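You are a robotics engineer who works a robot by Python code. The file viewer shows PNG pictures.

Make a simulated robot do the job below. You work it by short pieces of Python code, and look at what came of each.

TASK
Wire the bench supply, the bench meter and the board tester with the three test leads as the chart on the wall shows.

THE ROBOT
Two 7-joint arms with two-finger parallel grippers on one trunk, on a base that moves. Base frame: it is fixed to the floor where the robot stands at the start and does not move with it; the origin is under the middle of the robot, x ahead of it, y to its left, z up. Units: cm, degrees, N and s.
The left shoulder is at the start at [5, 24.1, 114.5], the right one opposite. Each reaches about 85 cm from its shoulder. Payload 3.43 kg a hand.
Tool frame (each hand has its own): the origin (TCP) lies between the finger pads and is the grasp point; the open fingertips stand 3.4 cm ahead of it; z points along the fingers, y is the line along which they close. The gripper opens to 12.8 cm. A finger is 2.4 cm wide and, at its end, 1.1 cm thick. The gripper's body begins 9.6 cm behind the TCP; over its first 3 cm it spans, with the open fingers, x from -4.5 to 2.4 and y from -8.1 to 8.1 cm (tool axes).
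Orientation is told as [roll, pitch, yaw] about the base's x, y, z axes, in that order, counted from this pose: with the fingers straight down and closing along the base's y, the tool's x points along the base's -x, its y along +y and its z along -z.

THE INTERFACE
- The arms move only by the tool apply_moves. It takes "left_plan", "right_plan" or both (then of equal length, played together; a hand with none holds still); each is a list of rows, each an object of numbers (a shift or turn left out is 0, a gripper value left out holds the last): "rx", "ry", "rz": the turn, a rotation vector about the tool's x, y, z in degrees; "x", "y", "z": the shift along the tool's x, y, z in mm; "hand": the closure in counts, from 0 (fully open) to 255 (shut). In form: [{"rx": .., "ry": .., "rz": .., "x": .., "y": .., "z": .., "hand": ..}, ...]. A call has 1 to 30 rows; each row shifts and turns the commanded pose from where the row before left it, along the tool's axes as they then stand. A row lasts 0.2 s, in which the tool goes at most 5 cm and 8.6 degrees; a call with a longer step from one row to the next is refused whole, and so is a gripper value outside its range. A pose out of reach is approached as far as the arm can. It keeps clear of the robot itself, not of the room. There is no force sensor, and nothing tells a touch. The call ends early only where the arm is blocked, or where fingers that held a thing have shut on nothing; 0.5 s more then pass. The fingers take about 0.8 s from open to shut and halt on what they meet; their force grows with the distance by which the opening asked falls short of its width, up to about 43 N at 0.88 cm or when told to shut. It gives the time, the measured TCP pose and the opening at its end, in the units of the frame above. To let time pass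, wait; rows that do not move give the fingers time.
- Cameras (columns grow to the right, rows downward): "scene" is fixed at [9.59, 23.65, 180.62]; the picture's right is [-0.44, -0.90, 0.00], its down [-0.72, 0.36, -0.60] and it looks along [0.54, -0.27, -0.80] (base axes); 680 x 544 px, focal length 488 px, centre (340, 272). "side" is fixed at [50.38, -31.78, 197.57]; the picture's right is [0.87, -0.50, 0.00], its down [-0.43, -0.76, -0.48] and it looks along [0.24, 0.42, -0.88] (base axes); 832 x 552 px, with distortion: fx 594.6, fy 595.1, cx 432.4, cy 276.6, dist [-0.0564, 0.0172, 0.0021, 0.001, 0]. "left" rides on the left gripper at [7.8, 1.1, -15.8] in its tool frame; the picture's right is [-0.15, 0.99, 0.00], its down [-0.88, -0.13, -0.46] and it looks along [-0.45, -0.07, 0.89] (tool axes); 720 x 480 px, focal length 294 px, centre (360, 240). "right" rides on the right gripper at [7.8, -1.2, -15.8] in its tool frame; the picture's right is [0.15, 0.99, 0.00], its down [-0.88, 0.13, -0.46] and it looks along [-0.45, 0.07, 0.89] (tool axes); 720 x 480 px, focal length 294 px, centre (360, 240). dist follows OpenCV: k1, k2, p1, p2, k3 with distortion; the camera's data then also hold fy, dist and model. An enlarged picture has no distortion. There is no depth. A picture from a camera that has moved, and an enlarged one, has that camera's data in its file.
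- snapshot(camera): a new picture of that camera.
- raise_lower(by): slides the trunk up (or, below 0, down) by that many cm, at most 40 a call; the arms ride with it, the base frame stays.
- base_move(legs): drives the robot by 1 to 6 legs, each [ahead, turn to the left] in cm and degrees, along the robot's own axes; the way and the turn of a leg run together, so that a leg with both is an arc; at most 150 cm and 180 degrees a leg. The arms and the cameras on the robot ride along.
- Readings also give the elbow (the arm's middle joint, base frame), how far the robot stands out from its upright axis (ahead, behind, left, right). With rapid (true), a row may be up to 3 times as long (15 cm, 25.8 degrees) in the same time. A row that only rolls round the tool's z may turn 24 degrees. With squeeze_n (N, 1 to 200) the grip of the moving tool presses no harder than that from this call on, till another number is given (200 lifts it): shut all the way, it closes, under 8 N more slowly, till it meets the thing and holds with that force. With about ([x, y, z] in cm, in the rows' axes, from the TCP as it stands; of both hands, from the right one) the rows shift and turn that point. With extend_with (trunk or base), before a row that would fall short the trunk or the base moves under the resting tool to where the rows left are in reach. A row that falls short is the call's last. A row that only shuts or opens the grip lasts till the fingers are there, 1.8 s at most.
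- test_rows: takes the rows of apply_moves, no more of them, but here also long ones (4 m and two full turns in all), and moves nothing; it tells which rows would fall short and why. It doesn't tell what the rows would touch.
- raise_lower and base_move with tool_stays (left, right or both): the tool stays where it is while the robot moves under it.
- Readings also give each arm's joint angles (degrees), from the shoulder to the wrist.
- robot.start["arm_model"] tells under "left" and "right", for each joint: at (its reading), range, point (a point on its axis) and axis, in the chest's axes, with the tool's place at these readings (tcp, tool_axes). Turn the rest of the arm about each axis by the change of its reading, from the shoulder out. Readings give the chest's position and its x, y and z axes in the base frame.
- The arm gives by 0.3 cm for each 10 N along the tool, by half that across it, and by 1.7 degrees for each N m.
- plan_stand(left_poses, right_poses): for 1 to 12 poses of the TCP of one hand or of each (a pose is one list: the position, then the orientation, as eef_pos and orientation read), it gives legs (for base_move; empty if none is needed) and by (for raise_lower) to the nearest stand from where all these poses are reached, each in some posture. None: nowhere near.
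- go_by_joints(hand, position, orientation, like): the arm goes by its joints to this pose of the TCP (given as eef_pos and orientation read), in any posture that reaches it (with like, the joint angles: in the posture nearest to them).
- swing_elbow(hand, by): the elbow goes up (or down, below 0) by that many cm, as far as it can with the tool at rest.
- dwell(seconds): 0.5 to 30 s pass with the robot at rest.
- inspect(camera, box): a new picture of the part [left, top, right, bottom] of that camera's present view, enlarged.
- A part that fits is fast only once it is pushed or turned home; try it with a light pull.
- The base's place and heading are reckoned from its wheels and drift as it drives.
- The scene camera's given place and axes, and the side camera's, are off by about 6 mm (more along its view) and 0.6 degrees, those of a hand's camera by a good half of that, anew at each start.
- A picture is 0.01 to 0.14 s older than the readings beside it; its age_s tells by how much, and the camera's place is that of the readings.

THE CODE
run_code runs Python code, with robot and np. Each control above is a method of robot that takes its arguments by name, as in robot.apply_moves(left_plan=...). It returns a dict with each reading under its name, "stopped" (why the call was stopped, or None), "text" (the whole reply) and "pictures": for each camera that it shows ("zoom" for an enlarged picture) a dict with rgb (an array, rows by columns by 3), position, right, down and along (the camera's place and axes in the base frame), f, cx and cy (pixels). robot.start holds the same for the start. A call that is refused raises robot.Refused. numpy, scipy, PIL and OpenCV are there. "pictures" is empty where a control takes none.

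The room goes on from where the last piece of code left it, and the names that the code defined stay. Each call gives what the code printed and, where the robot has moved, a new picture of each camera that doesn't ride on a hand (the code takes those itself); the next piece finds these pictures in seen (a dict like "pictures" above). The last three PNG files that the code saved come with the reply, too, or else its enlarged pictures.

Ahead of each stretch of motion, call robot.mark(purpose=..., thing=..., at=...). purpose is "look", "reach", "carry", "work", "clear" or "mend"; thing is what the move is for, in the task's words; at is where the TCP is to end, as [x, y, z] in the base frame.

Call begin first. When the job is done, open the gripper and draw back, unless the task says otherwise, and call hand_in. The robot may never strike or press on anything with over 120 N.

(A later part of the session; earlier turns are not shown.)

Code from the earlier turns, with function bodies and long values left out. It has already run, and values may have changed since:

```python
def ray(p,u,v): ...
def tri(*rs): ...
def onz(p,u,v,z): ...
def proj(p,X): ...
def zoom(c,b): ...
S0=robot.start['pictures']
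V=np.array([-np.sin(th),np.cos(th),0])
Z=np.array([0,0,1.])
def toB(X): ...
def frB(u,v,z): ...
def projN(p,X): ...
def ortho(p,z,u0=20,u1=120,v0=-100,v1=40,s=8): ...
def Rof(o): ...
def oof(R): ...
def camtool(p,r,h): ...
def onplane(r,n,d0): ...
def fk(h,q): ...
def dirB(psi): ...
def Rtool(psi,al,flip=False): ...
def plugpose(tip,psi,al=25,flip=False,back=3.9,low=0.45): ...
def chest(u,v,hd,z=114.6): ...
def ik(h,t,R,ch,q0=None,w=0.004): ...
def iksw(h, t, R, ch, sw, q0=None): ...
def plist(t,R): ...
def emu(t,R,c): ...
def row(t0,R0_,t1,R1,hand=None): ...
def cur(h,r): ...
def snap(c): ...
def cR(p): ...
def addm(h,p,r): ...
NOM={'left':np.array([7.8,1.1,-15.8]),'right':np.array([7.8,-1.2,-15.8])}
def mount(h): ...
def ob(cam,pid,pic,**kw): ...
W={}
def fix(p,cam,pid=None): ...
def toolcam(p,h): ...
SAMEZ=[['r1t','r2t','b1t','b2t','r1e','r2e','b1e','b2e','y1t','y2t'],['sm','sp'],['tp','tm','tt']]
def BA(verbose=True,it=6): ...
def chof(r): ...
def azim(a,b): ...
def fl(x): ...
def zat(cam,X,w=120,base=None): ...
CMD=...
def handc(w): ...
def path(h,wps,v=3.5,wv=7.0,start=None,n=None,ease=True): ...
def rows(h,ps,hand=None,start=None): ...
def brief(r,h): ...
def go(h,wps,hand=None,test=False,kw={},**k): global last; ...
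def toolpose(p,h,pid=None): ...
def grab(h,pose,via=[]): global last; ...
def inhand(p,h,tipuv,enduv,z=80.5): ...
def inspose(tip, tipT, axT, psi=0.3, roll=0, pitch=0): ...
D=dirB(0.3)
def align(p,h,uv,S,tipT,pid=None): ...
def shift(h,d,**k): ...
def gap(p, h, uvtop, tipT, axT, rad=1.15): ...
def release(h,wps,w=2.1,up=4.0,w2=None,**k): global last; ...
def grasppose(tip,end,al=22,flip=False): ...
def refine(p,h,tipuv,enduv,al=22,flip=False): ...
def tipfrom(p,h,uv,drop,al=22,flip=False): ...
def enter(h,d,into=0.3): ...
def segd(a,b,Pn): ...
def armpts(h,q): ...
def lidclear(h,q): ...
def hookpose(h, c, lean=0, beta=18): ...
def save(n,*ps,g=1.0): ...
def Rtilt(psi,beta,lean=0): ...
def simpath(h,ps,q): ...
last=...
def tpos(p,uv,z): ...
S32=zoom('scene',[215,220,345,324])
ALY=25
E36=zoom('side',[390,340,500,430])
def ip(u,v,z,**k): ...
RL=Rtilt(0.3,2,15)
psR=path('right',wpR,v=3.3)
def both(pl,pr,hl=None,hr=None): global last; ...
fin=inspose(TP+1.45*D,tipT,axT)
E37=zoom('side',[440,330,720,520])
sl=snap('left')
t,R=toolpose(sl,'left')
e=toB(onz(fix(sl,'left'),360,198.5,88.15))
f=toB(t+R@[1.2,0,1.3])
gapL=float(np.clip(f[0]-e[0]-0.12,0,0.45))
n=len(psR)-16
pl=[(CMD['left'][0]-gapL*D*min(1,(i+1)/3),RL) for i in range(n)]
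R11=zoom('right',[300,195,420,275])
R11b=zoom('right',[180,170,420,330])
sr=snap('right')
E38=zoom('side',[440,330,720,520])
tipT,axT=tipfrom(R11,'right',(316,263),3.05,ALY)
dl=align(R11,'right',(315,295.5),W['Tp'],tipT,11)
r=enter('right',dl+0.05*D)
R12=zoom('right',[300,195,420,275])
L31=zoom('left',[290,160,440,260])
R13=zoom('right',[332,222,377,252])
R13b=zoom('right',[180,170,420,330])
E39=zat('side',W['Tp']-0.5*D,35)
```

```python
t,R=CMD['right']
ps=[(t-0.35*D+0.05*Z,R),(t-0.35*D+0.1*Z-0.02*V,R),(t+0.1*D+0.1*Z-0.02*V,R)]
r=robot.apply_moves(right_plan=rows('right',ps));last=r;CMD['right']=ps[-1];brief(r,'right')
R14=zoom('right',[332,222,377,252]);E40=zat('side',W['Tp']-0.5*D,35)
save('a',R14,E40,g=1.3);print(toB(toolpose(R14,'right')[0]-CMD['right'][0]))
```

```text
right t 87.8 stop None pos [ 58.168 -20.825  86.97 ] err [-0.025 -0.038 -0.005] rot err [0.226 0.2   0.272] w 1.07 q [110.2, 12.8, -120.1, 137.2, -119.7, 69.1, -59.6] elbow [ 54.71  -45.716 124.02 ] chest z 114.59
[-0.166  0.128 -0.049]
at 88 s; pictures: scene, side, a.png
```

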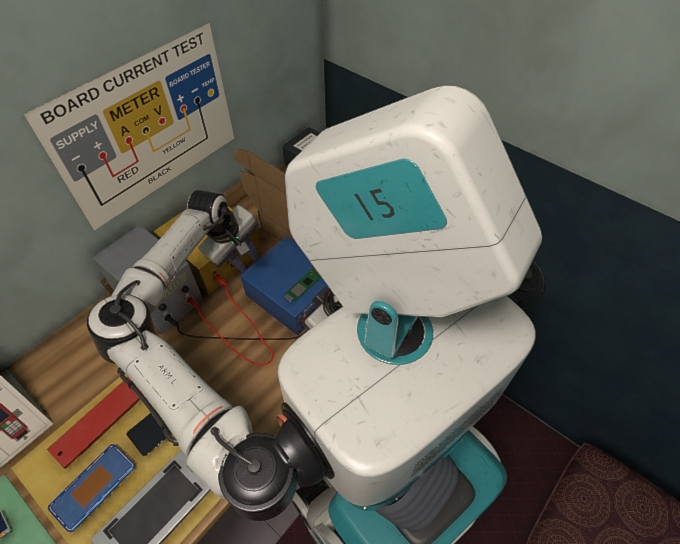

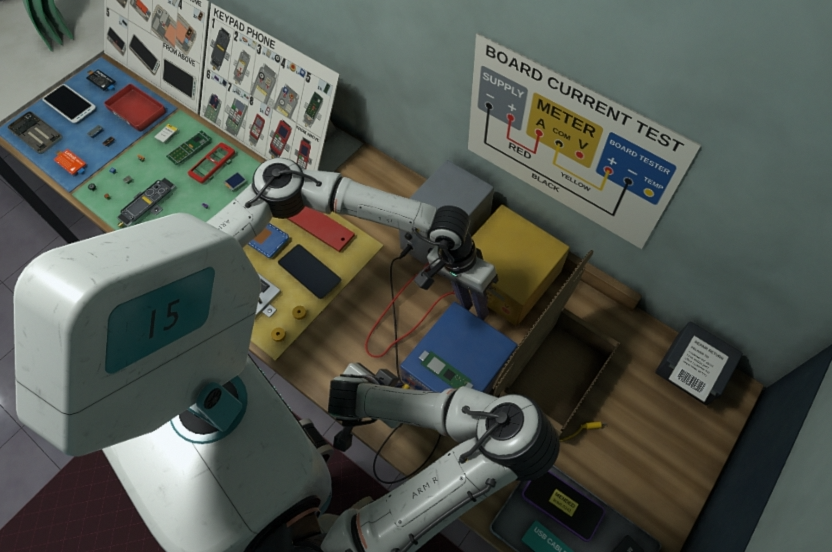

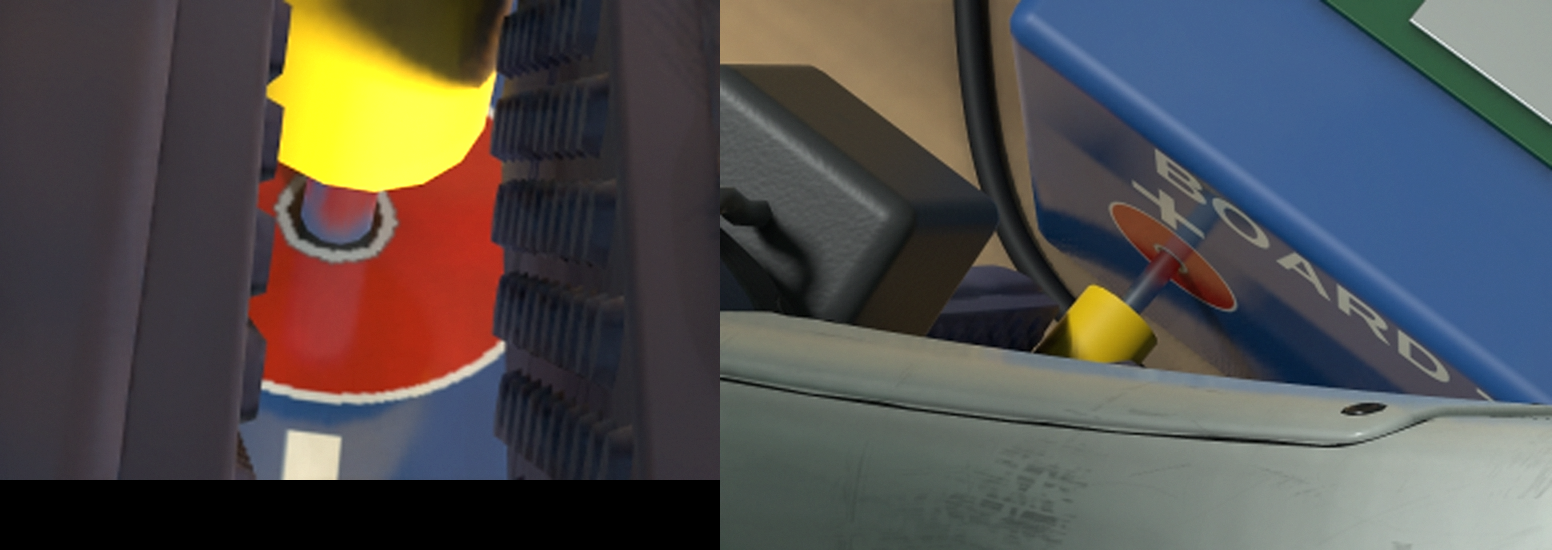

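```python
r=shift('right',1.95*D,v=0.4,ease=False);brief(r,'left')
R15=zoom('right',[325,205,385,245]);E41=zat('side',W['Tp']-0.5*D,35)
save('a',R15,E41,g=1.3);print(toB(toolpose(R15,'right')[0]-CMD['right'][0]))
```

```text
right t 89.4 stop None pos [ 59.399 -20.729  86.97 ] err [-0.744  0.048 -0.005] rot err [0.183 1.2   0.181] w 1.07 q [111.4, 13.2, -120.5, 134.4, -117.1, 66.2, -63.3] elbow [ 54.425 -45.566 124.62 ] chest z 114.44
left t 89.4 stop None pos [ 81.365 -21.634  89.61 ] err [-0.085  0.069  0.06 ] rot err [ 0.     0.097 -0.026] w 2.96 q [92.6, 12.6, -98.6, 69.6, -80.6, 68.8, -113.3] elbow [ 67.899  11.08  115.36 ] chest z 114.44
[-0.773  0.141 -0.128]
at 89 s; pictures: scene, side, a.png
```

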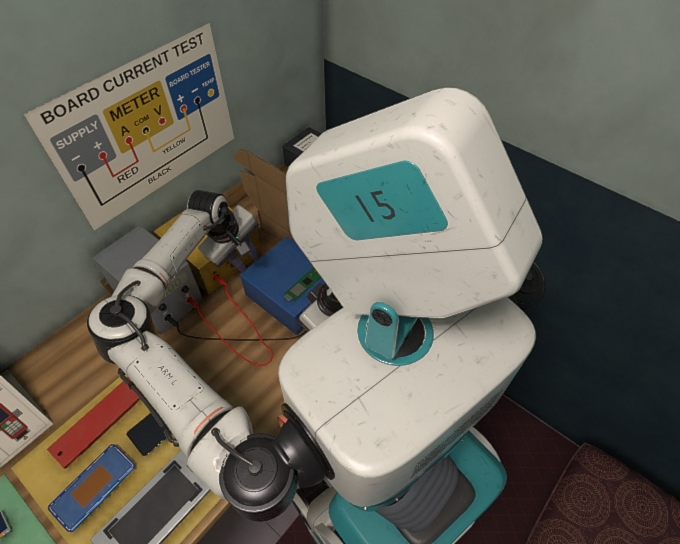

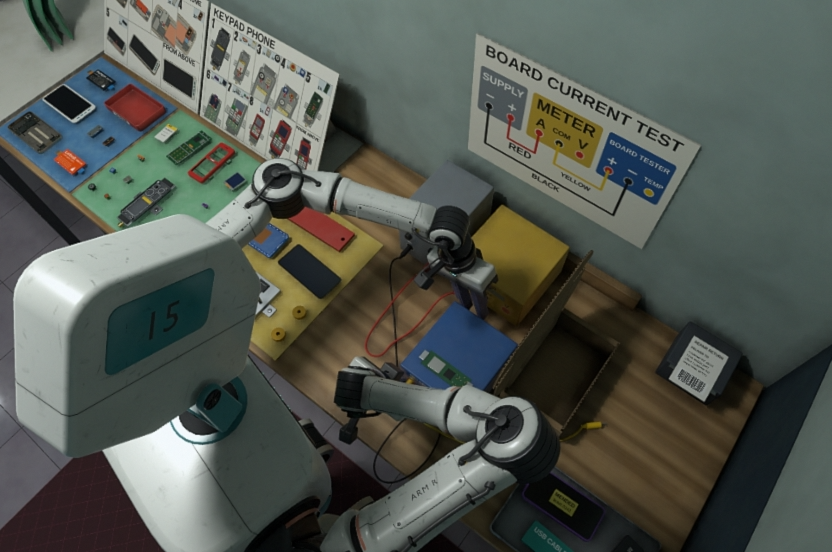

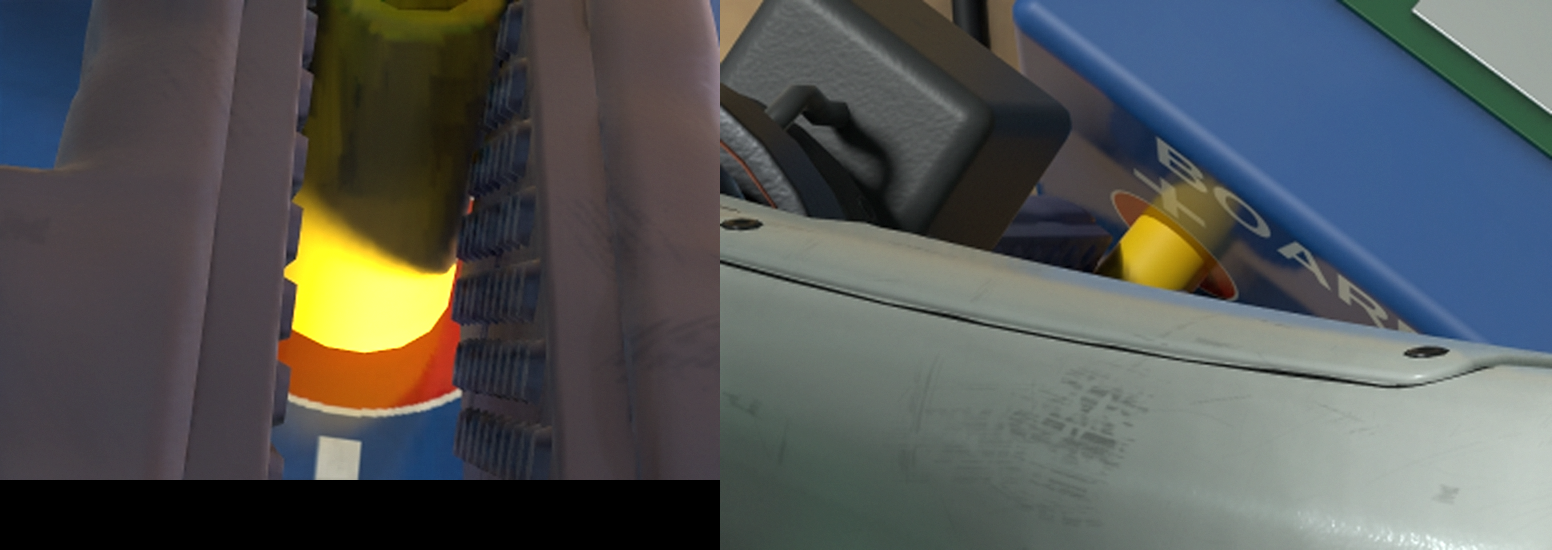

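```python
r=shift('right',-1.0*D,v=0.5,ease=False)
R16=zoom('right',[325,205,385,245]);E42=zoom('side',[545,390,635,450])
save('a',R15,R16,g=1.2);save('b',E42,g=1.6)
```

```text
right t 90.2 stop None pos [ 59.259 -20.779  86.91 ] err [ 0.116  0.003 -0.065] rot err [-0.074  0.2    0.272] w 1.07 q [111.1, 13.0, -120.7, 135.4, -119.0, 67.1, -61.5] elbow [ 54.427 -45.459 124.6  ] chest z 114.52
at 90 s; pictures: scene, side, a.png, b.png
```

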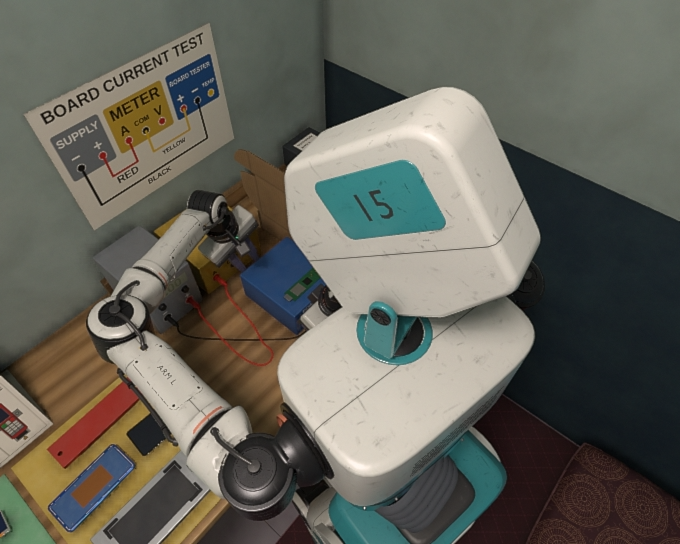

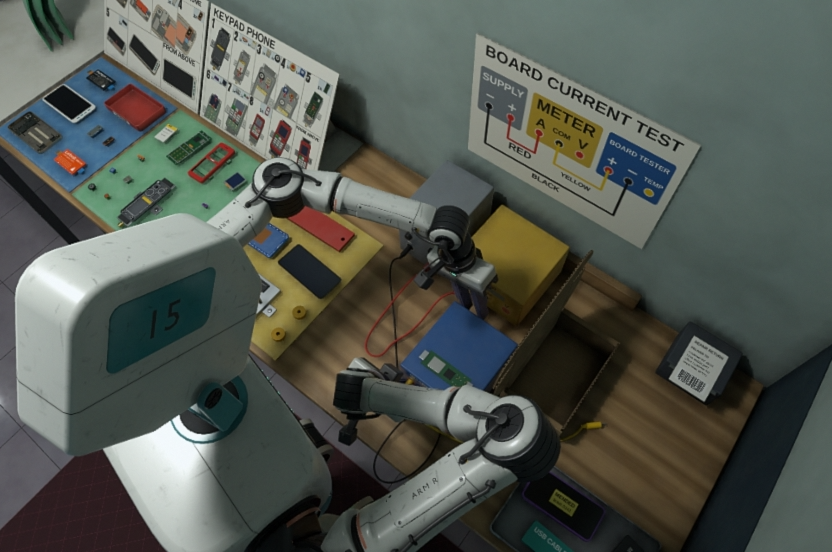

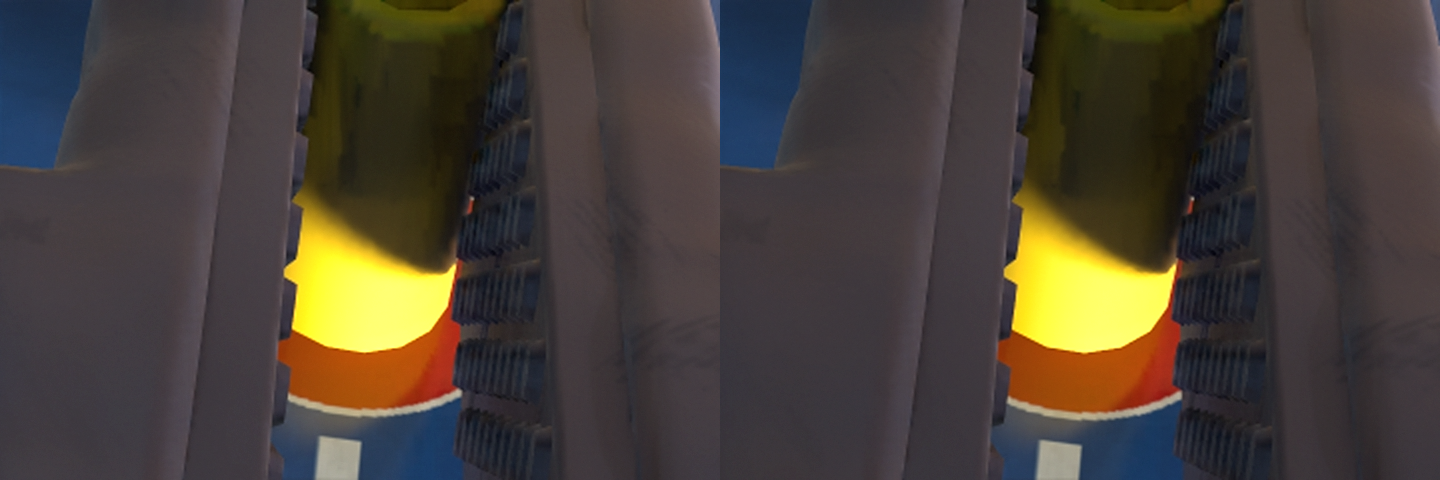

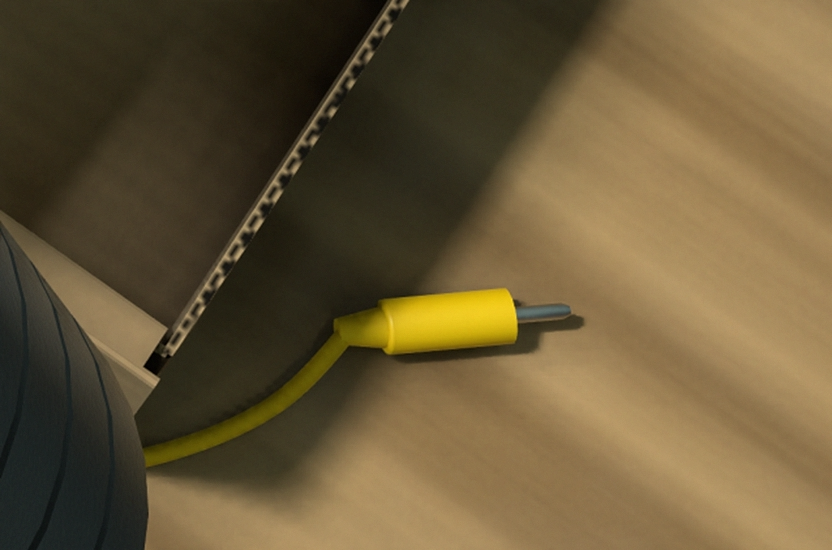

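```python
q=fix(E42,'side');y1t=onz(q,570,311,80.53);y1e=onz(q,337,333,80.53);print(toB(y1t),toB(y1e),azim(y1t,y1e),np.linalg.norm(y1t-y1e))
for uv in[(160,380),(290,175),(408,5)]:print('box top',toB(onz(q,*uv,86.8)))
print('box foot',toB(onz(q,134,414,79.93)),toB(onz(fix(E37,'side'),344,316,79.93)))
def fingerpts(t,R,w):
    o=[]
    for z in np.linspace(3.4,-9,32):
        th_=1.2 if z>-0.3 else 1.8
        for x in(-1.2,1.2):
            for s in(-1,1):o.append(toB(t+R@[x,s*(w/2+th_),z]))
    return np.array(o)
CH=chof(last)
for al in(8,12,15,18,20):
    g=grasppose(y1t,y1e,al);fp=fingerpts(*g,2.2)
    qq,e,el,wr=iksw('right',*g,CH,110)
    print(al,'max v of fingers under z 87.2',fp[fp[:,2]<87.2][:,1].max(),'cam',toB(g[0]+g[1]@NOM['right']),qq.round(),round(e,2),lidclear('right',qq))
```

```text
[ 79.925 -56.343  80.53 ] [ 76.384 -52.558  80.53 ] -46.91097958933492 5.182740745438742
box top [ 71.053 -49.96   86.8  ]
box top [ 76.4   -49.843  86.8  ]
box top [ 81.121 -49.915  86.8  ]
box foot [ 72.357 -49.993  79.93 ] [ 71.191 -50.122  79.93 ]
8 max v of fingers under z 87.2 -50.77193069036853 cam [ 70.046 -47.539  98.195] [  96.   41. -115.   72.  -87.   68. -113.] 0.0 [24.   9.7  9.2 14.   8.6]
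12 max v of fingers under z 87.2 -50.369840685036934 cam [ 69.199 -46.634  97.508] [  97.   42. -116.   77.  -92.   66. -108.] 0.0 [24.7  8.3  7.8 13.4  7.5]
15 max v of fingers under z 87.2 -50.102164163837685 cam [ 68.587 -45.979  96.938] [  97.   43. -116.   81.  -97.   66. -103.] 0.0 [25.1  7.3  6.8 12.6  6.8]
18 max v of fingers under z 87.2 -49.83821777296029 cam [ 67.995 -45.347  96.321] [  97.   44. -117.   84. -101.   65.  -99.] 0.0 [25.4  6.4  5.9 11.9  6. ]
20 max v of fingers under z 87.2 -49.664683551355814 cam [ 67.614 -44.939  95.885] [  97.   44. -117.   87. -104.   65.  -96.] 0.0 [25.6  5.7  5.2 11.4  5.6]
at 90 s; pictures: none, as the robot has not moved
```

```python
np.set_printoptions(precision=1)
def campose(h,t,R):
    m=toolcam(S0[h],h);q=dict(m);q['position']=t+R@m['position']
    for k in('right','down','along'):q[k]=R@m[k]
    return q
for c in[(76,10,97,-15,28),(78,9,99,-20,25),(75,8,96,-10,28),(78,10,100,-25,28)]:
    t,R=frB(*c[:3]),Rtool(*c[3:]);q,e,el,wr=ik('left',t,R,CH,last['left_joint angles'],w=.002);cp=campose('left',t,R)
    print(c,q,round(e,2),el,wr,toB(cp['position']),proj(cp,W['C']))
AL2=10
def gp2(tip,end):
    tip=np.array(tip);tip[2]=80.53
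    return plugpose(tip,azim(tip,end),AL2,back=4.08,low=0.40)
g2=gp2(y1t,y1e)
wpR=[(CMD['right'][0]+3.3*Z-0.8*D,CMD['right'][1]),ip(61.5,-25,90,psi=-2,pitch=-8),ip(61,-36,92,psi=-12,pitch=-15),ip(63,-50,93,psi=-27,pitch=-16),ip(75,-58,91,psi=-43,pitch=-15),(g2[0]+6.5*Z+0.9*dirB(-60),g2[1]),(g2[0]+3*Z+0.4*dirB(-47),g2[1])]
psR=path('right',wpR,v=3.8)
tip2=g2[1].T@(y1t-g2[0]);ax2=g2[1].T@dirB(azim(y1t,y1e));print(tip2,ax2)
def ip2(u,v,z,**k): return inspose(frB(u,v,z),tip2,ax2,**k)
wpC=[ip2(79.6,-57,84,psi=-47),ip2(74,-58,89,psi=-40),ip2(63,-50,92,psi=-22),ip2(60.5,-36,92,psi=-8),ip2(62,-20,91.5,psi=5,roll=3),ip2(71,-13,91.5,psi=5,roll=6),ip2(82,-15.5,92.5,psi=-1,roll=8),ip2(86,-20.8,91.5,psi=-1.2,roll=8),ip2(86.25,-21.2,88,psi=-1.2,roll=8),ip2(86.25,-21.2,83.9,psi=-1.2,roll=8)]
psC=path('right',wpC,start=g2,v=3.6)
simpath('right',psR+[g2]+psC+[ip2(89,-21.2,83.9,psi=-1.2,roll=8)],last['right_joint angles'])
print(len(psR),len(psC),robot.test_rows(right_plan=rows('right',wpR+[g2]+wpC[:5]))['text'])
np.set_printoptions(precision=3)
```

```text
(76, 10, 97, -15, 28) [ 102.1   75.5  -95.9  131.1 -106.3   75.4 -125.8] 0.0 [ 51.7  39.6 116.3] [ 65.3  12.9 117.8] [ 62.7  14.5 107. ] [180.1 260.4]
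(78, 9, 99, -20, 25) [ 105.1   70.8  -95.1  123.1  -98.3   76.9 -135. ] 0.0 [ 53.7  38.3 117.5] [ 68.6  12.4 120.4] [ 65.7  14.4 109.7] [198.6 255.8]
(75, 8, 96, -10, 28) [ 102.2   70.5  -98.1  133.6 -110.3   77.8 -113.2] 0.0 [ 53.9  38.2 116.8] [ 64.1   9.9 116.8] [ 61.4  11.3 106. ] [174.  259.4]
(78, 10, 100, -25, 28) [ 104.3   75.4  -92.8  124.2  -97.3   74.3 -143.1] 0.0 [ 51.6  39.6 116.8] [ 68.   14.7 120.8] [ 65.7  16.7 110. ] [213.5 250.2]
[-2.9 -0.   3.7] [-1.   0.   0.2]
[ 58.6 -20.8  89.2] [ 114.   14. -118.  137. -115.   68.  -63.] 0.0 [ 53.6 -46.  126.2] [ 48.6 -20.8 110.6] 12.3 [19.5 15.4 13.3 11.4 22.1]
[ 57.9 -22.   92.1] [ 118.   20. -114.  138. -104.   67.  -70.] 0.0 [ 51.6 -48.5 127.9] [ 49.3 -21.9 114. ] 11.3 [22.8 16.9 12.2 10.9 21.7]
[ 57.6 -25.5  93.9] [ 121.   29. -113.  138.  -94.   68.  -81.] 0.0 [ 48.5 -52.8 128.2] [ 50.9 -25.2 116.5] 9.6 [26.1 16.8  9.6  9.5 20.1]
[ 57.6 -28.9  94.9] [ 123.   37. -114.  138.  -89.   69.  -88.] 0.0 [ 45.5 -56.  127.8] [ 51.8 -28.3 117.8] 9.2 [28.4 15.9  7.4  9.2 19. ]
[ 57.6 -32.5  95.7] [ 124.   45. -115.  137.  -86.   72.  -94.] 0.0 [ 42.4 -58.8 126.9] [ 52.8 -31.8 118.8] 10.1 [30.4 14.7  5.6  8.9 18.1]
[ 57.6 -36.1  96.2] [ 126.   52. -117.  135.  -83.   75. -100.] 0.0 [ 39.5 -61.  125.7] [ 53.7 -35.2 119.4] 9.8 [31.8 14.   4.7  8.1 17.5]
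[ 58.  -40.   96.6] [ 127.   59. -119.  133.  -84.   78. -104.] 0.0 [ 36.4 -62.7 124.3] [ 54.2 -38.9 119.9] 6.8 [32.7 14.1  4.9  6.8 17.2]
[ 58.6 -43.9  96.9] [ 128.   64. -120.  130.  -84.   81. -109.] 0.0 [ 34.  -63.8 123. ] [ 55.  -42.5 120.2] 4.9 [33.1 14.5  6.1  5.2 17.1]
[ 59.5 -47.2  97.1] [ 128.   67. -121.  125.  -84.   82. -112.] 0.0 [ 32.7 -64.4 122.1] [ 56.1 -45.6 120.4] 5.5 [33.3 15.2  7.6  4.9 17. ]
[ 60.9 -49.8  97.1] [ 128.   68. -122.  121.  -85.   83. -113.] 0.0 [ 32.5 -64.5 121.8] [ 57.6 -47.9 120.4] 7.1 [33.3 15.6  8.8  5.3 16.5]
[ 63.7 -52.2  96.8] [ 126.   65. -123.  113.  -85.   81. -114.] 0.0 [ 33.9 -64.1 122.1] [ 60.5 -50.1 120.1] 9.2 [33.1 15.5  9.8  6.3 15. ]
[ 67.3 -54.2  96.2] [ 122.   60. -123.  103.  -84.   79. -115.] 0.0 [ 36.6 -63.2 122.6] [ 64.2 -51.9 119.5] 11.5 [32.5 15.4 10.9  8.2 13.2]
[ 71.  -55.5  95.5] [ 118.   54. -122.   93.  -83.   77. -116.] 0.0 [ 39.6 -62.  122.8] [ 68.  -52.8 118.7] 13.1 [31.3 14.9 11.7  9.6 11.6]
[ 74.2 -55.5  94.3] [ 114.   49. -122.   85.  -82.   75. -115.] 0.0 [ 42.7 -60.4 122.6] [ 71.3 -52.7 117.5] 13.5 [29.6 13.9 11.4  9.9 10.1]
[ 77.4 -54.9  91.7] [ 109.   42. -121.   76.  -81.   72. -115.] 0.0 [ 45.9 -58.5 121.4] [ 74.5 -51.9 115. ] 14.0 [26.8 12.  10.4 10.   8.8]
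[ 78.  -54.3  88.6] [ 105.   41. -122.   75.  -82.   69. -113.] 0.0 [ 47.  -58.  120.1] [ 75.2 -51.3 111.8] 15.3 [25.5 10.2  9.4 10.9  8.7]
[ 77.8 -54.1  86.7] [ 104.   40. -122.   75.  -83.   67. -112.] 0.0 [ 47.3 -57.9 119.3] [ 75.  -51.1 109.9] 16.3 [25.1  9.5  9.  11.8  8.6]
[ 77.5 -53.8  83.7] [ 101.   40. -123.   75.  -84.   63. -110.] 0.0 [ 47.7 -57.8 118. ] [ 74.7 -50.8 106.9] 16.1 [24.3  8.9  8.4 13.7  8. ]
[ 77.4 -54.2  85.9] [ 103.   41. -123.   76.  -84.   66. -111.] 0.0 [ 47.1 -58.1 119. ] [ 74.6 -51.2 109.1] 16.7 [25.2  9.5  9.  12.5  8.5]
[ 76.4 -54.9  88.7] [ 107.   44. -122.   79.  -83.   69. -113.] 0.0 [ 45.5 -59.1 120.3] [ 73.5 -52.  112. ] 15.5 [27.  10.8 10.1 11.2  9. ]
[ 73.4 -55.6  91.1] [ 112.   50. -123.   88.  -84.   71. -115.] 0.0 [ 42.3 -61.  121.4] [ 70.3 -52.8 114.3] 14.7 [29.6 12.5 11.2 10.7 10.3]
[ 70.3 -55.7  92.6] [ 116.   56. -123.   95.  -86.   73. -117.] 0.0 [ 39.2 -62.5 121.6] [ 67.1 -53.1 115.8] 14.0 [31.4 13.8 11.7 10.1 12. ]
[ 67.  -54.6  93.6] [ 120.   62. -123.  105.  -88.   76. -118.] 0.0 [ 36.1 -63.7 121.5] [ 63.6 -52.3 116.9] 11.9 [32.5 14.3 11.1  8.4 13.6]
[ 63.6 -52.6  94.5] [ 123.   67. -123.  114.  -89.   78. -118.] 0.0 [ 33.5 -64.5 121. ] [ 60.  -50.6 117.8] 9.4 [33.1 14.6 10.   6.3 15.3]
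[ 60.8 -50.2  95. ] [ 125.   70. -122.  122.  -89.   80. -117.] 0.0 [ 32.  -64.8 120.6] [ 57.1 -48.5 118.3] 7.5 [33.3 14.8  8.9  5.4 16.7]
[ 59.3 -47.7  95.2] [ 125.   70. -122.  127.  -89.   80. -116.] 0.0 [ 31.9 -64.8 120.8] [ 55.5 -46.3 118.4] 6.3 [33.3 14.5  7.8  5.1 17.2]
[ 58.3 -44.6  95.2] [ 125.   67. -121.  131.  -88.   79. -113.] 0.0 [ 33.1 -64.4 121.5] [ 54.4 -43.4 118.4] 6.1 [33.2 14.   6.3  5.3 17.3]
[ 57.5 -41.   95.2] [ 125.   62. -119.  135.  -87.   77. -109.] 0.0 [ 35.4 -63.5 122.8] [ 53.6 -40.  118.4] 7.4 [32.8 13.7  5.1  6.8 17.4]
[ 57.1 -37.2  95.2] [ 124.   56. -117.  137.  -86.   75. -104.] 0.0 [ 38.3 -62.  124.2] [ 53.1 -36.5 118.4] 9.9 [32.  13.7  4.8  8.1 17.6]
[ 57.1 -33.7  95.1] [ 122.   48. -115.  137.  -85.   73. -100.] 0.0 [ 41.6 -59.9 125.6] [ 53.  -33.  118.4] 10.8 [30.7 14.   5.2  8.6 17.8]
[ 57.2 -29.9  95. ] [ 121.   39. -113.  135.  -85.   72.  -96.] 0.0 [ 45.1 -56.9 126.8] [ 53.1 -29.3 118.2] 9.4 [28.6 14.8  6.6  8.6 18.3]
[ 57.6 -26.2  94.9] [ 120.   31. -110.  133.  -84.   71.  -93.] 0.0 [ 48.2 -53.5 127.6] [ 53.4 -25.5 118.1] 9.2 [26.2 15.8  8.7  8.5 19.1]
[ 58.  -22.8  94.7] [ 119.   23. -108.  129.  -83.   71.  -92.] 0.0 [ 50.5 -50.1 128. ] [ 53.8 -22.  117.9] 10.3 [23.9 16.4 11.1  9.4 20.2]
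[ 58.6 -19.9  94.6] [ 118.   17. -107.  125.  -83.   71.  -92.] 0.0 [ 52.2 -47.1 128.1] [ 54.4 -19.  117.9] 11.8 [22.1 16.8 13.3 10.7 21.2]
[ 60.4 -17.   94.6] [ 117.   11. -106.  118.  -81.   72.  -93.] 0.0 [ 53.6 -43.9 127.9] [ 56.2 -15.7 117.8] 13.3 [20.2 16.7 15.4 12.2 22.1]
[ 63.5 -14.4  94.6] [ 115.    5. -106.  108.  -80.   74.  -97.] 0.0 [ 54.8 -40.9 127.2] [ 59.3 -12.7 117.8] 15.0 [18.3 16.3 17.2 13.6 22.6]
[ 66.9 -13.   94.6] [ 113.    1. -106.   99.  -80.   75. -103.] 0.0 [ 55.6 -38.9 126.3] [ 62.6 -11.  117.8] 16.2 [16.9 15.7 18.3 14.5 22.4]
[ 70.3 -13.1  94.8] [ 112.   -1. -107.   90.  -79.   77. -108.] 0.0 [ 56.  -38.  125.6] [ 66.  -10.8 117.9] 16.3 [16.  15.  18.3 14.4 21.5]
[ 74.  -13.7  95.2] [ 110.   -3. -108.   81.  -78.   78. -113.] 0.0 [ 56.4 -37.  124.8] [ 69.8 -10.9 118.3] 16.6 [15.  14.3 18.  14.1 20.6]
[ 77.4 -14.6  95.6] [ 109.   -5. -108.   71.  -78.   80. -119.] 0.0 [ 56.7 -35.9 123.9] [ 73.3 -11.4 118.6] 16.2 [14.1 13.7 17.2 13.4 19.9]
[ 80.1 -16.5  95.5] [ 107.   -5. -109.   65.  -78.   81. -124.] 0.0 [ 57.  -35.9 123. ] [ 76.1 -13.1 118.5] 14.4 [13.2 12.7 15.4 11.6 18.1]
[ 82.2 -19.8  94.9] [ 106.   -3. -110.   62.  -79.   80. -129.] 0.0 [ 57.1 -37.4 122.3] [ 78.2 -16.5 117.9] 11.2 [12.6 10.8 12.2  8.2 14.7]
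[ 82.7 -20.6  92.4] [ 103.   -2. -111.   62.  -80.   78. -129.] 0.0 [ 57.4 -37.7 121. ] [ 78.7 -17.3 115.5] 11.2 [11.3  9.  11.7  7.8 13.8]
[ 82.8 -20.7  88.8] [ 100.   -3. -113.   61.  -82.   74. -128.] 0.0 [ 57.7 -37.6 119.1] [ 78.7 -17.4 111.8] 13.1 [ 9.6  6.9 12.1  9.2 14.2]
[ 82.8 -20.7  87. ] [  98.   -3. -114.   61.  -83.   73. -128.] 0.0 [ 57.9 -37.4 118.1] [ 78.7 -17.4 110. ] 14.3 [ 8.7  5.9 12.4 10.2 14.7]
[ 85.5 -20.7  87. ] [  96.   -7. -114.   49.  -82.   74. -135.] 0.0 [ 58.1 -35.1 116.7] [ 81.5 -17.4 110. ] 14.2 [ 7.5  5.9 12.4 10.1 14.7]
17 27 every row is in reach
at 90 s; pictures: scene, side
```

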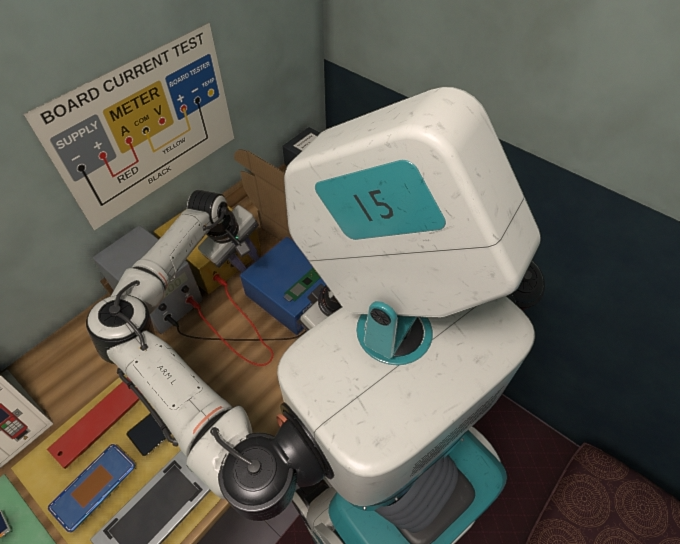

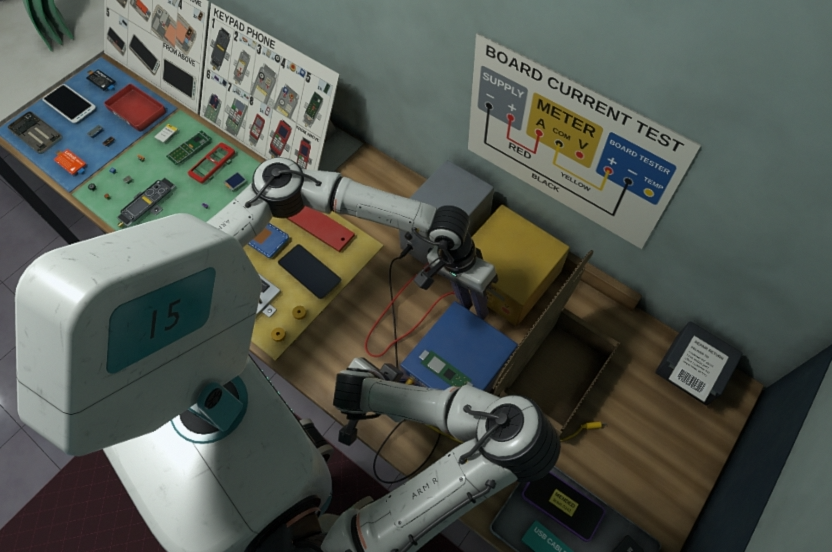

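```python
t,R=CMD['left']
wpL=[(t+0.7*D+2*Z,R),(t+0.4*D+7*Z+1*V,R),(frB(78.5,-8,99.5),Rtilt(-5,14,8)),(frB(77,10,97),Rtool(-17,27))]
psL=path('left',wpL,n=len(psR));assert len(psL)==len(psR)
robot.mark(purpose='clear',thing='yellow test lead',at=fl(wpR[0][0]))
r=robot.apply_moves(right_plan=[{'hand':handc(2.1)}]);print(r['right_gripper_width'],r['stopped'])
robot.mark(purpose='reach',thing='yellow test lead, second plug',at=fl(g2[0]))
r=both(psL,psR)
s=snap('right');addm('right',s,r);R17=zoom('right',[300,120,480,240]);save('a',s,R17,g=1.2)
E43=zoom('side',[390,330,630,490]);save('b',E43,g=1.4)
```

```text
2.03 None
left t 94.9 stop None pos [76.978  9.873 96.87 ] err [-0.022 -0.127 -0.13 ] rot err [ 0.11   0.2   -0.179] w 2.96 q [109.6, 74.2, -104.5, 128.0, -103.6, 72.3, -129.2] elbow [ 52.143  39.232 117.46 ] chest z 114.55
right t 94.9 stop None pos [ 77.896 -54.076  86.59 ] err [ 0.081  0.013 -0.097] rot err [ 0.364  0.199 -0.209] w 2.03 q [102.3, 40.4, -120.4, 74.6, -84.0, 67.7, -111.9] elbow [ 47.691 -57.93  118.88 ] chest z 114.55
at 95 s; pictures: scene, side, a.png, b.png
```

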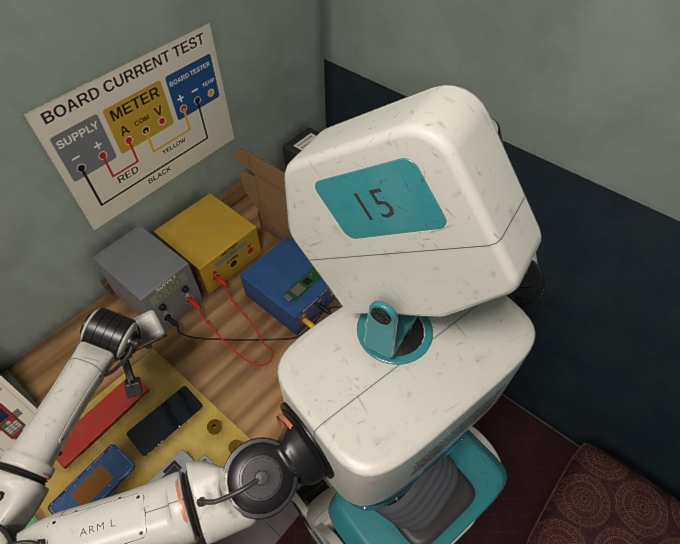

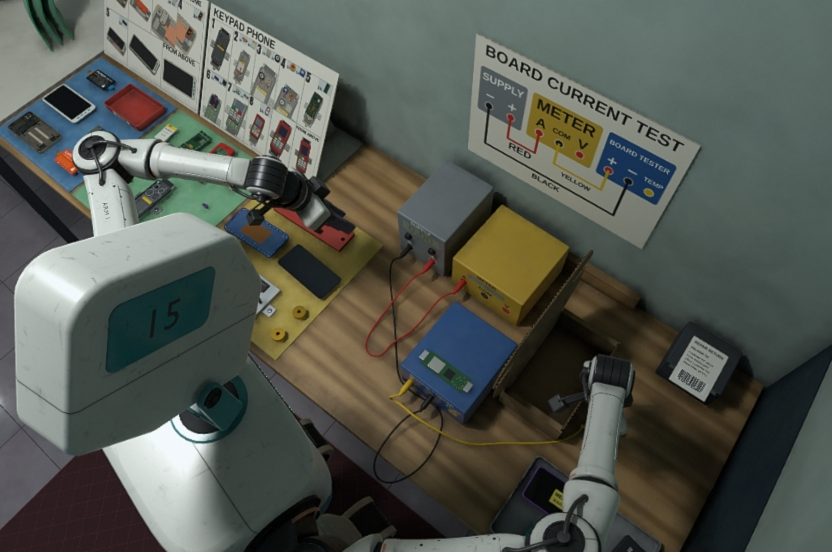

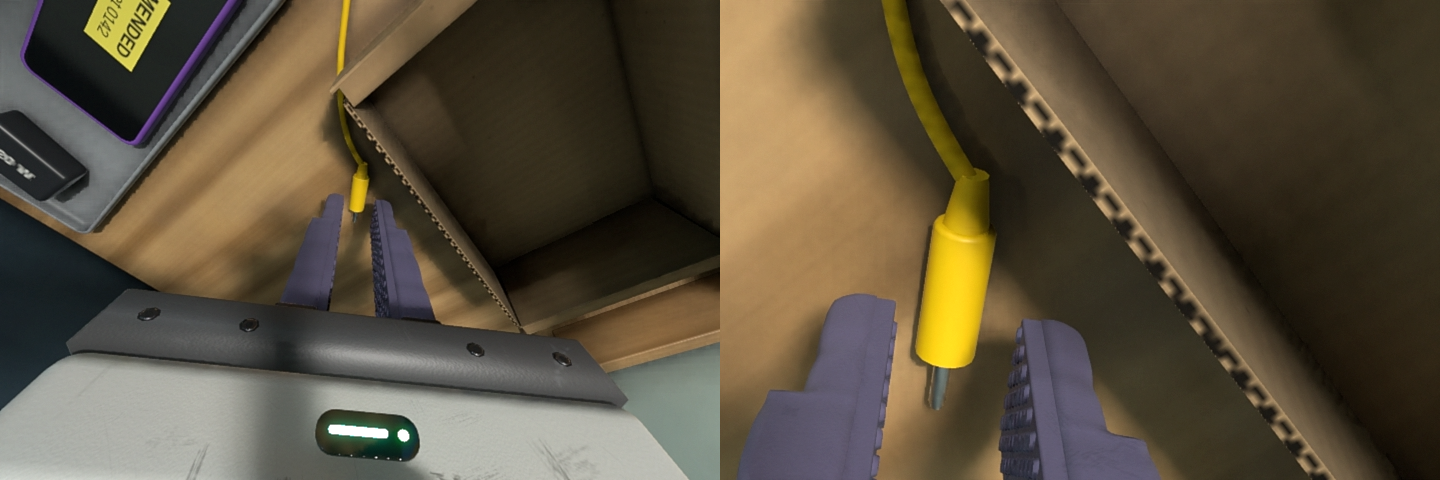

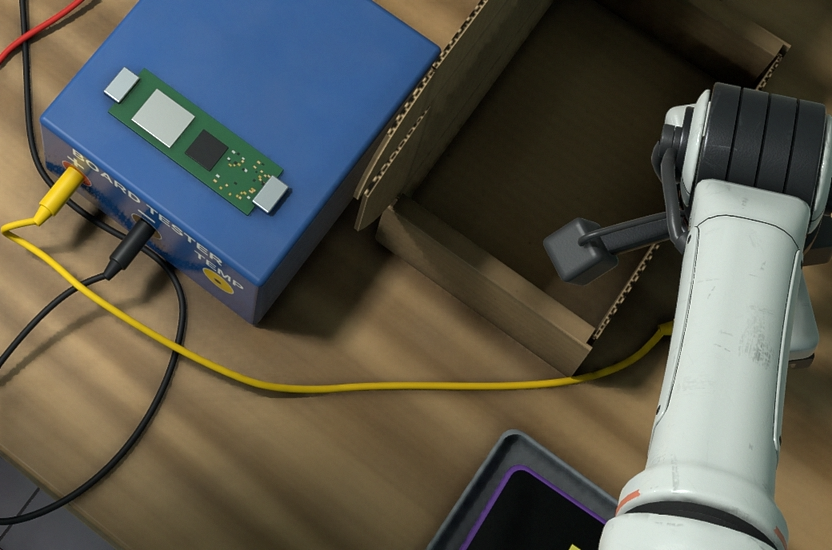

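```python
q=fix(R17,'right');a=onz(q,215,405,80.53);b=onz(q,253,176,80.53);t,R=toolpose(R17,'right');err=t-CMD['right'][0]
print(toB(a),toB(b),azim(a,b),np.linalg.norm(a-b),toB(err),'wall',toB(onz(q,400,232,86.8)))
g=gp2(a,a-dirB((azim(a,b)-46.9)/2));g=(g[0]-err*np.array([1,1,0])+0.08*Z,g[1]);print(toB(g[0]),toB(g2[0]))
assert np.linalg.norm(g[0]-g2[0])<0.5
r=grab('right',g)
R18=zoom('right',[300,165,420,245]);addm('right',R18,r);print(toB(toolpose(R18,'right')[0]))
save('a',R18,snap('left'),g=1.2)
```

```text
[ 79.915 -56.264  80.53 ] [ 76.489 -52.562  80.53 ] -47.22097830711729 5.043679779304348 [ 0.11   0.11  -0.209] wall [ 76.276 -49.792  86.8  ]
[ 77.428 -53.821  83.767] [ 77.542 -53.796  83.687]
right t 96.4 stop None pos [ 77.54  -53.809  83.66 ] err [ 0.112  0.011 -0.107] rot err [ 0.238  0.199 -0.356] w 1.05 q [99.3, 40.2, -120.9, 74.7, -85.7, 64.7, -110.7] elbow [ 47.62  -58.312 117.58 ] chest z 114.54
[ 77.631 -53.893  83.595]
at 96 s; pictures: scene, side, a.png
```

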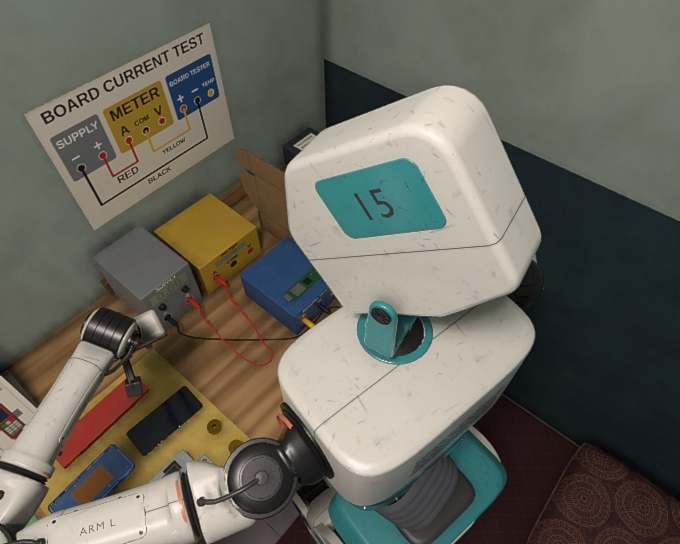

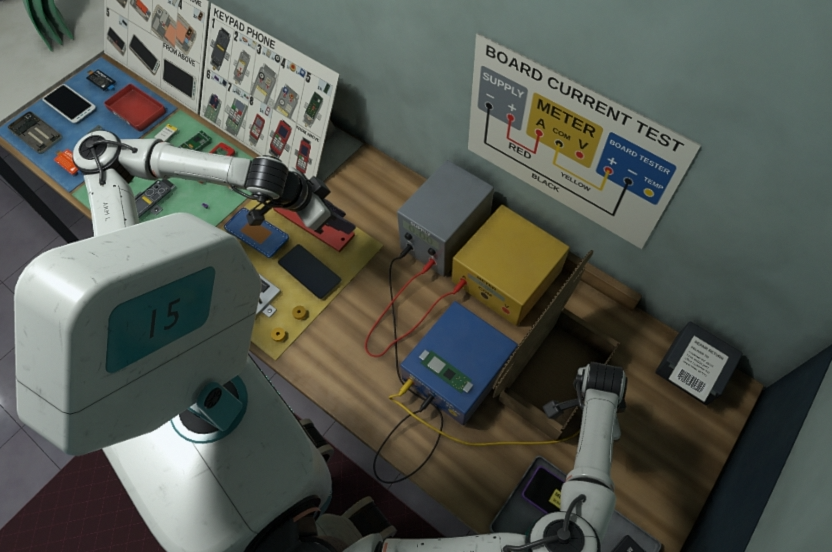

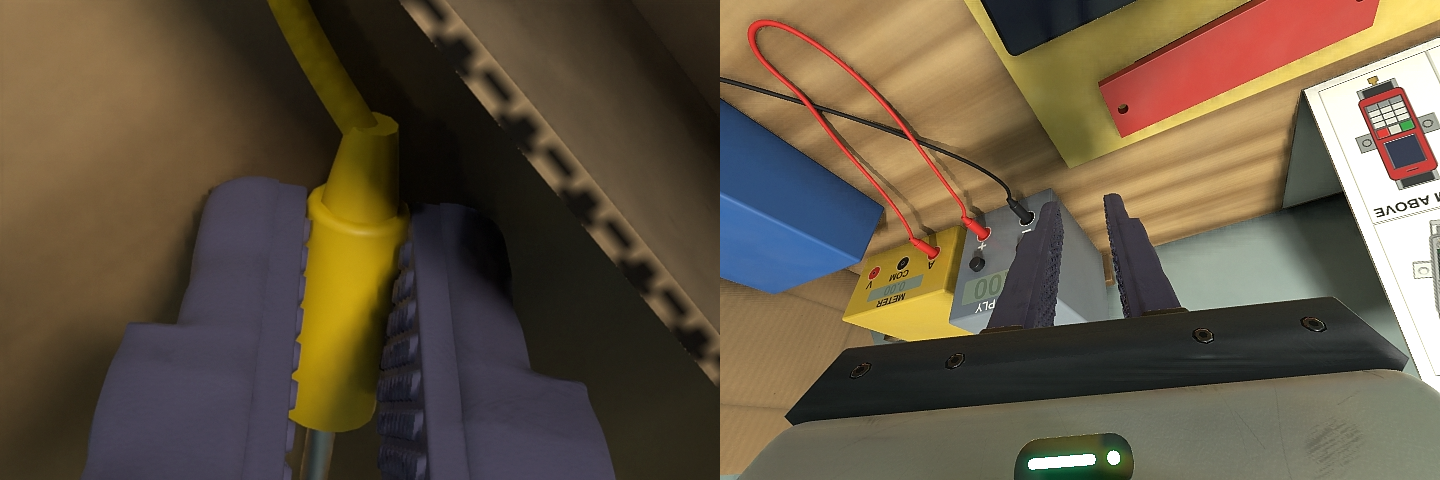

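```python
R19=zoom('right',[300,180,420,260])
wpC=[ip2(79.4,-56.8,84,psi=-47),ip2(74,-58,89,psi=-40),ip2(63,-50,92,psi=-22),ip2(60.5,-36,92,psi=-8),ip2(62,-20,91.5,psi=5,roll=3),ip2(71,-13,91,psi=5,roll=6),ip2(82,-15.5,91.5,psi=-1,roll=8),ip2(85.9,-20.8,90.5,psi=-1.2,roll=8)]
fin=ip2(88.25,-21.2,83.87,psi=-1.2,roll=8)
print(robot.test_rows(right_plan=rows('right',wpC+[ip2(86.25,-21.2,83.9,psi=-1.2,roll=8),ip2(89.3,-21.2,83.9,psi=-1.2,roll=8)]))['text'])
robot.mark(purpose='carry',thing='yellow test lead to meter COM',at=fl(fin[0]))
r=go('right',wpC,v=3.6)
CH=chof(r);print(lidclear('right',r['right_joint angles']))
R20=zoom('right',[300,180,420,260]);sr=snap('right');L32=zoom('left',[50,150,275,300])
save('a',R19,R20,g=1.3);save('b',sr,L32,g=1.1)
```

```text
every row is in reach
right t 102.0 stop None pos [ 82.413 -20.304  93.63 ] err [-0.008 -0.016  0.004] rot err [ 0.179  0.101 -0.009] w 1.05 q [104.9, -2.4, -111.4, 61.9, -79.1, 78.5, -129.1] elbow [ 57.106 -37.736 121.75 ] chest z 114.46
[12.   9.9 11.9  7.9 14.2]
at 102 s; pictures: scene, side, a.png, b.png
```

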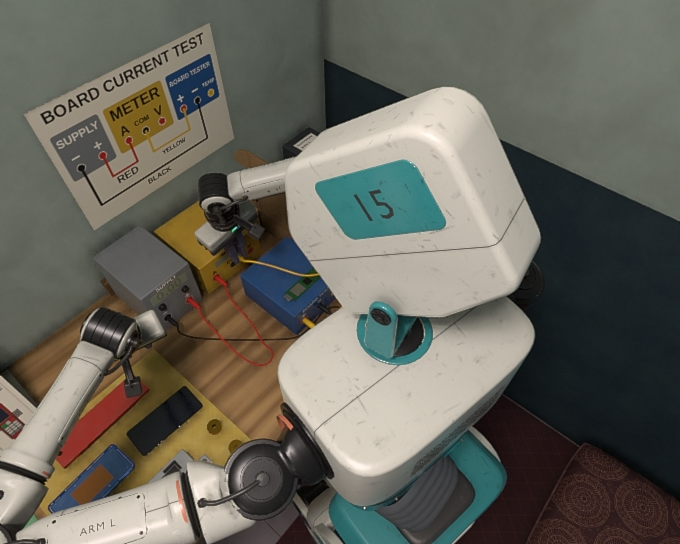

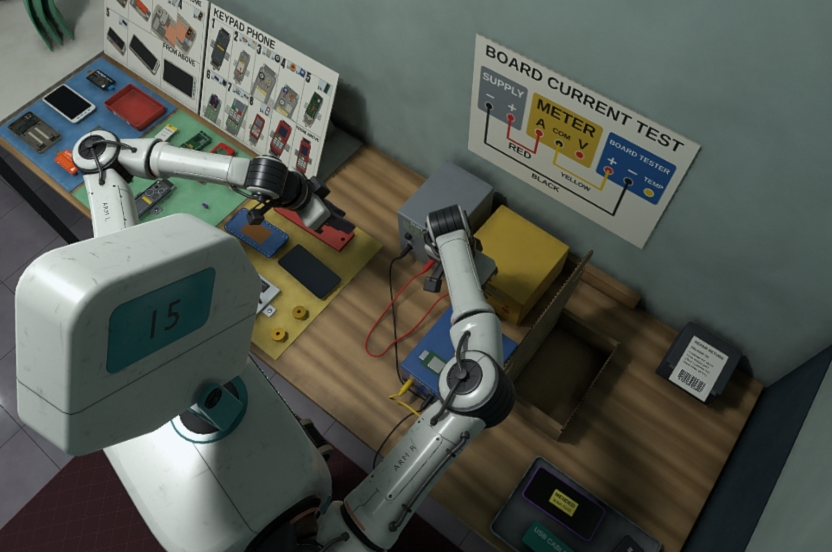

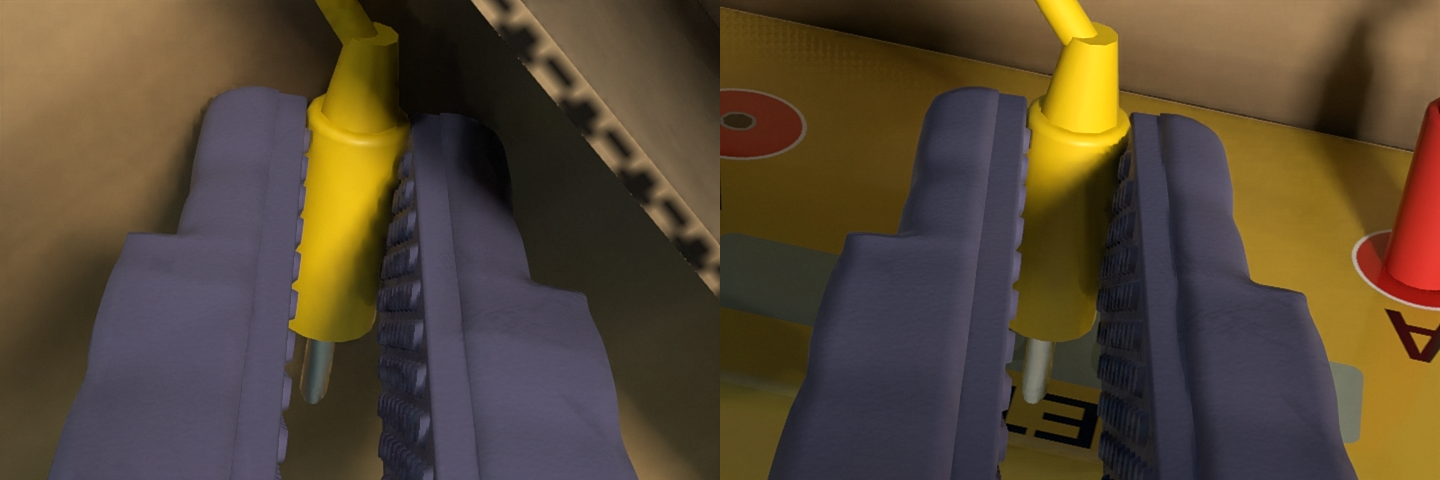

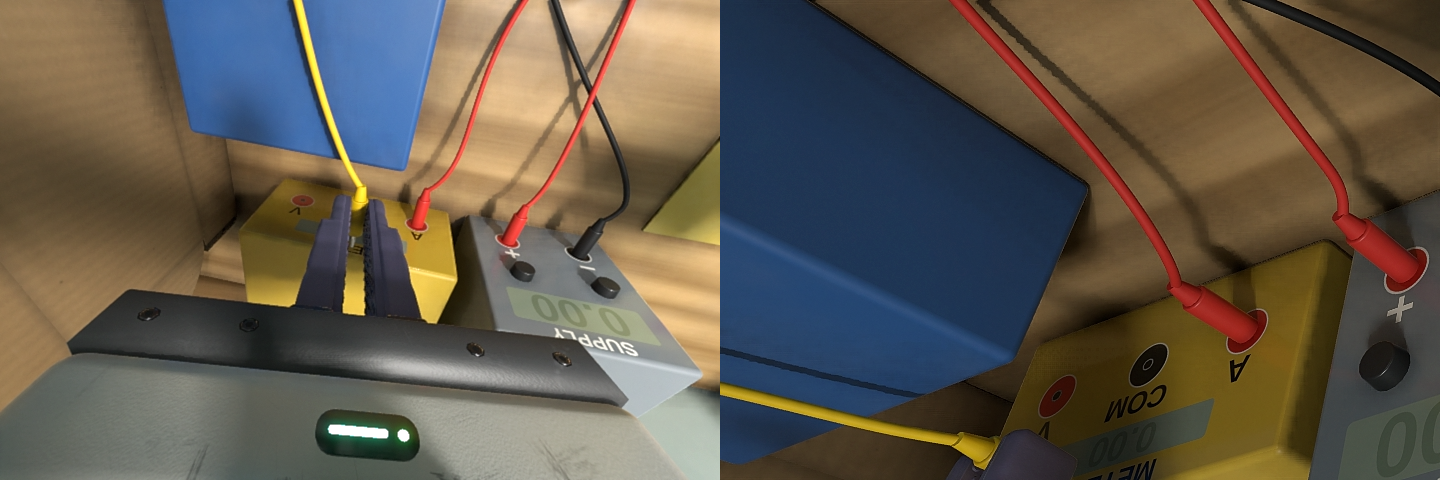

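```python
S44=zoom('scene',[225,235,345,331]);E44=zoom('side',[370,345,475,435]);sl=snap('left');L33=zoom('left',[0,120,240,320])
save('a',S44,E44,g=1.3);save('b',sl,L33,g=1.2)
tipT,axT=tipfrom(R20,'right',(313,400),3.1,AL2);print(tipT,tip2)
t,R=toolpose(R20,'right');print('tip',toB(t+R@tipT),'rear',toB(t+R@(tipT-5.15*axT)),'err',toB(t-CMD['right'][0]))
q=fix(sr,'right');print('tester back',toB(onz(q,380,166,88.15)),toB(onz(q,250,141,88.15)),'V',toB(onz(q,303,200.5,83.86)),toB(W['Vv']),toB(W['C']))
```

```text
[-2.881 -0.016  3.656] [-2.887 -0.     3.715]
tip [ 85.931 -20.695  90.382] rear [ 80.783 -20.576  90.397] err [ 0.058  0.13  -0.168]
tester back [ 80.134 -19.758  88.15 ] [ 80.068 -29.286  88.15 ] V [ 86.762 -26.738  83.86 ] [ 86.692 -26.789  83.861] [ 86.795 -21.19   83.868]
at 102 s; pictures: a.png, b.png
```

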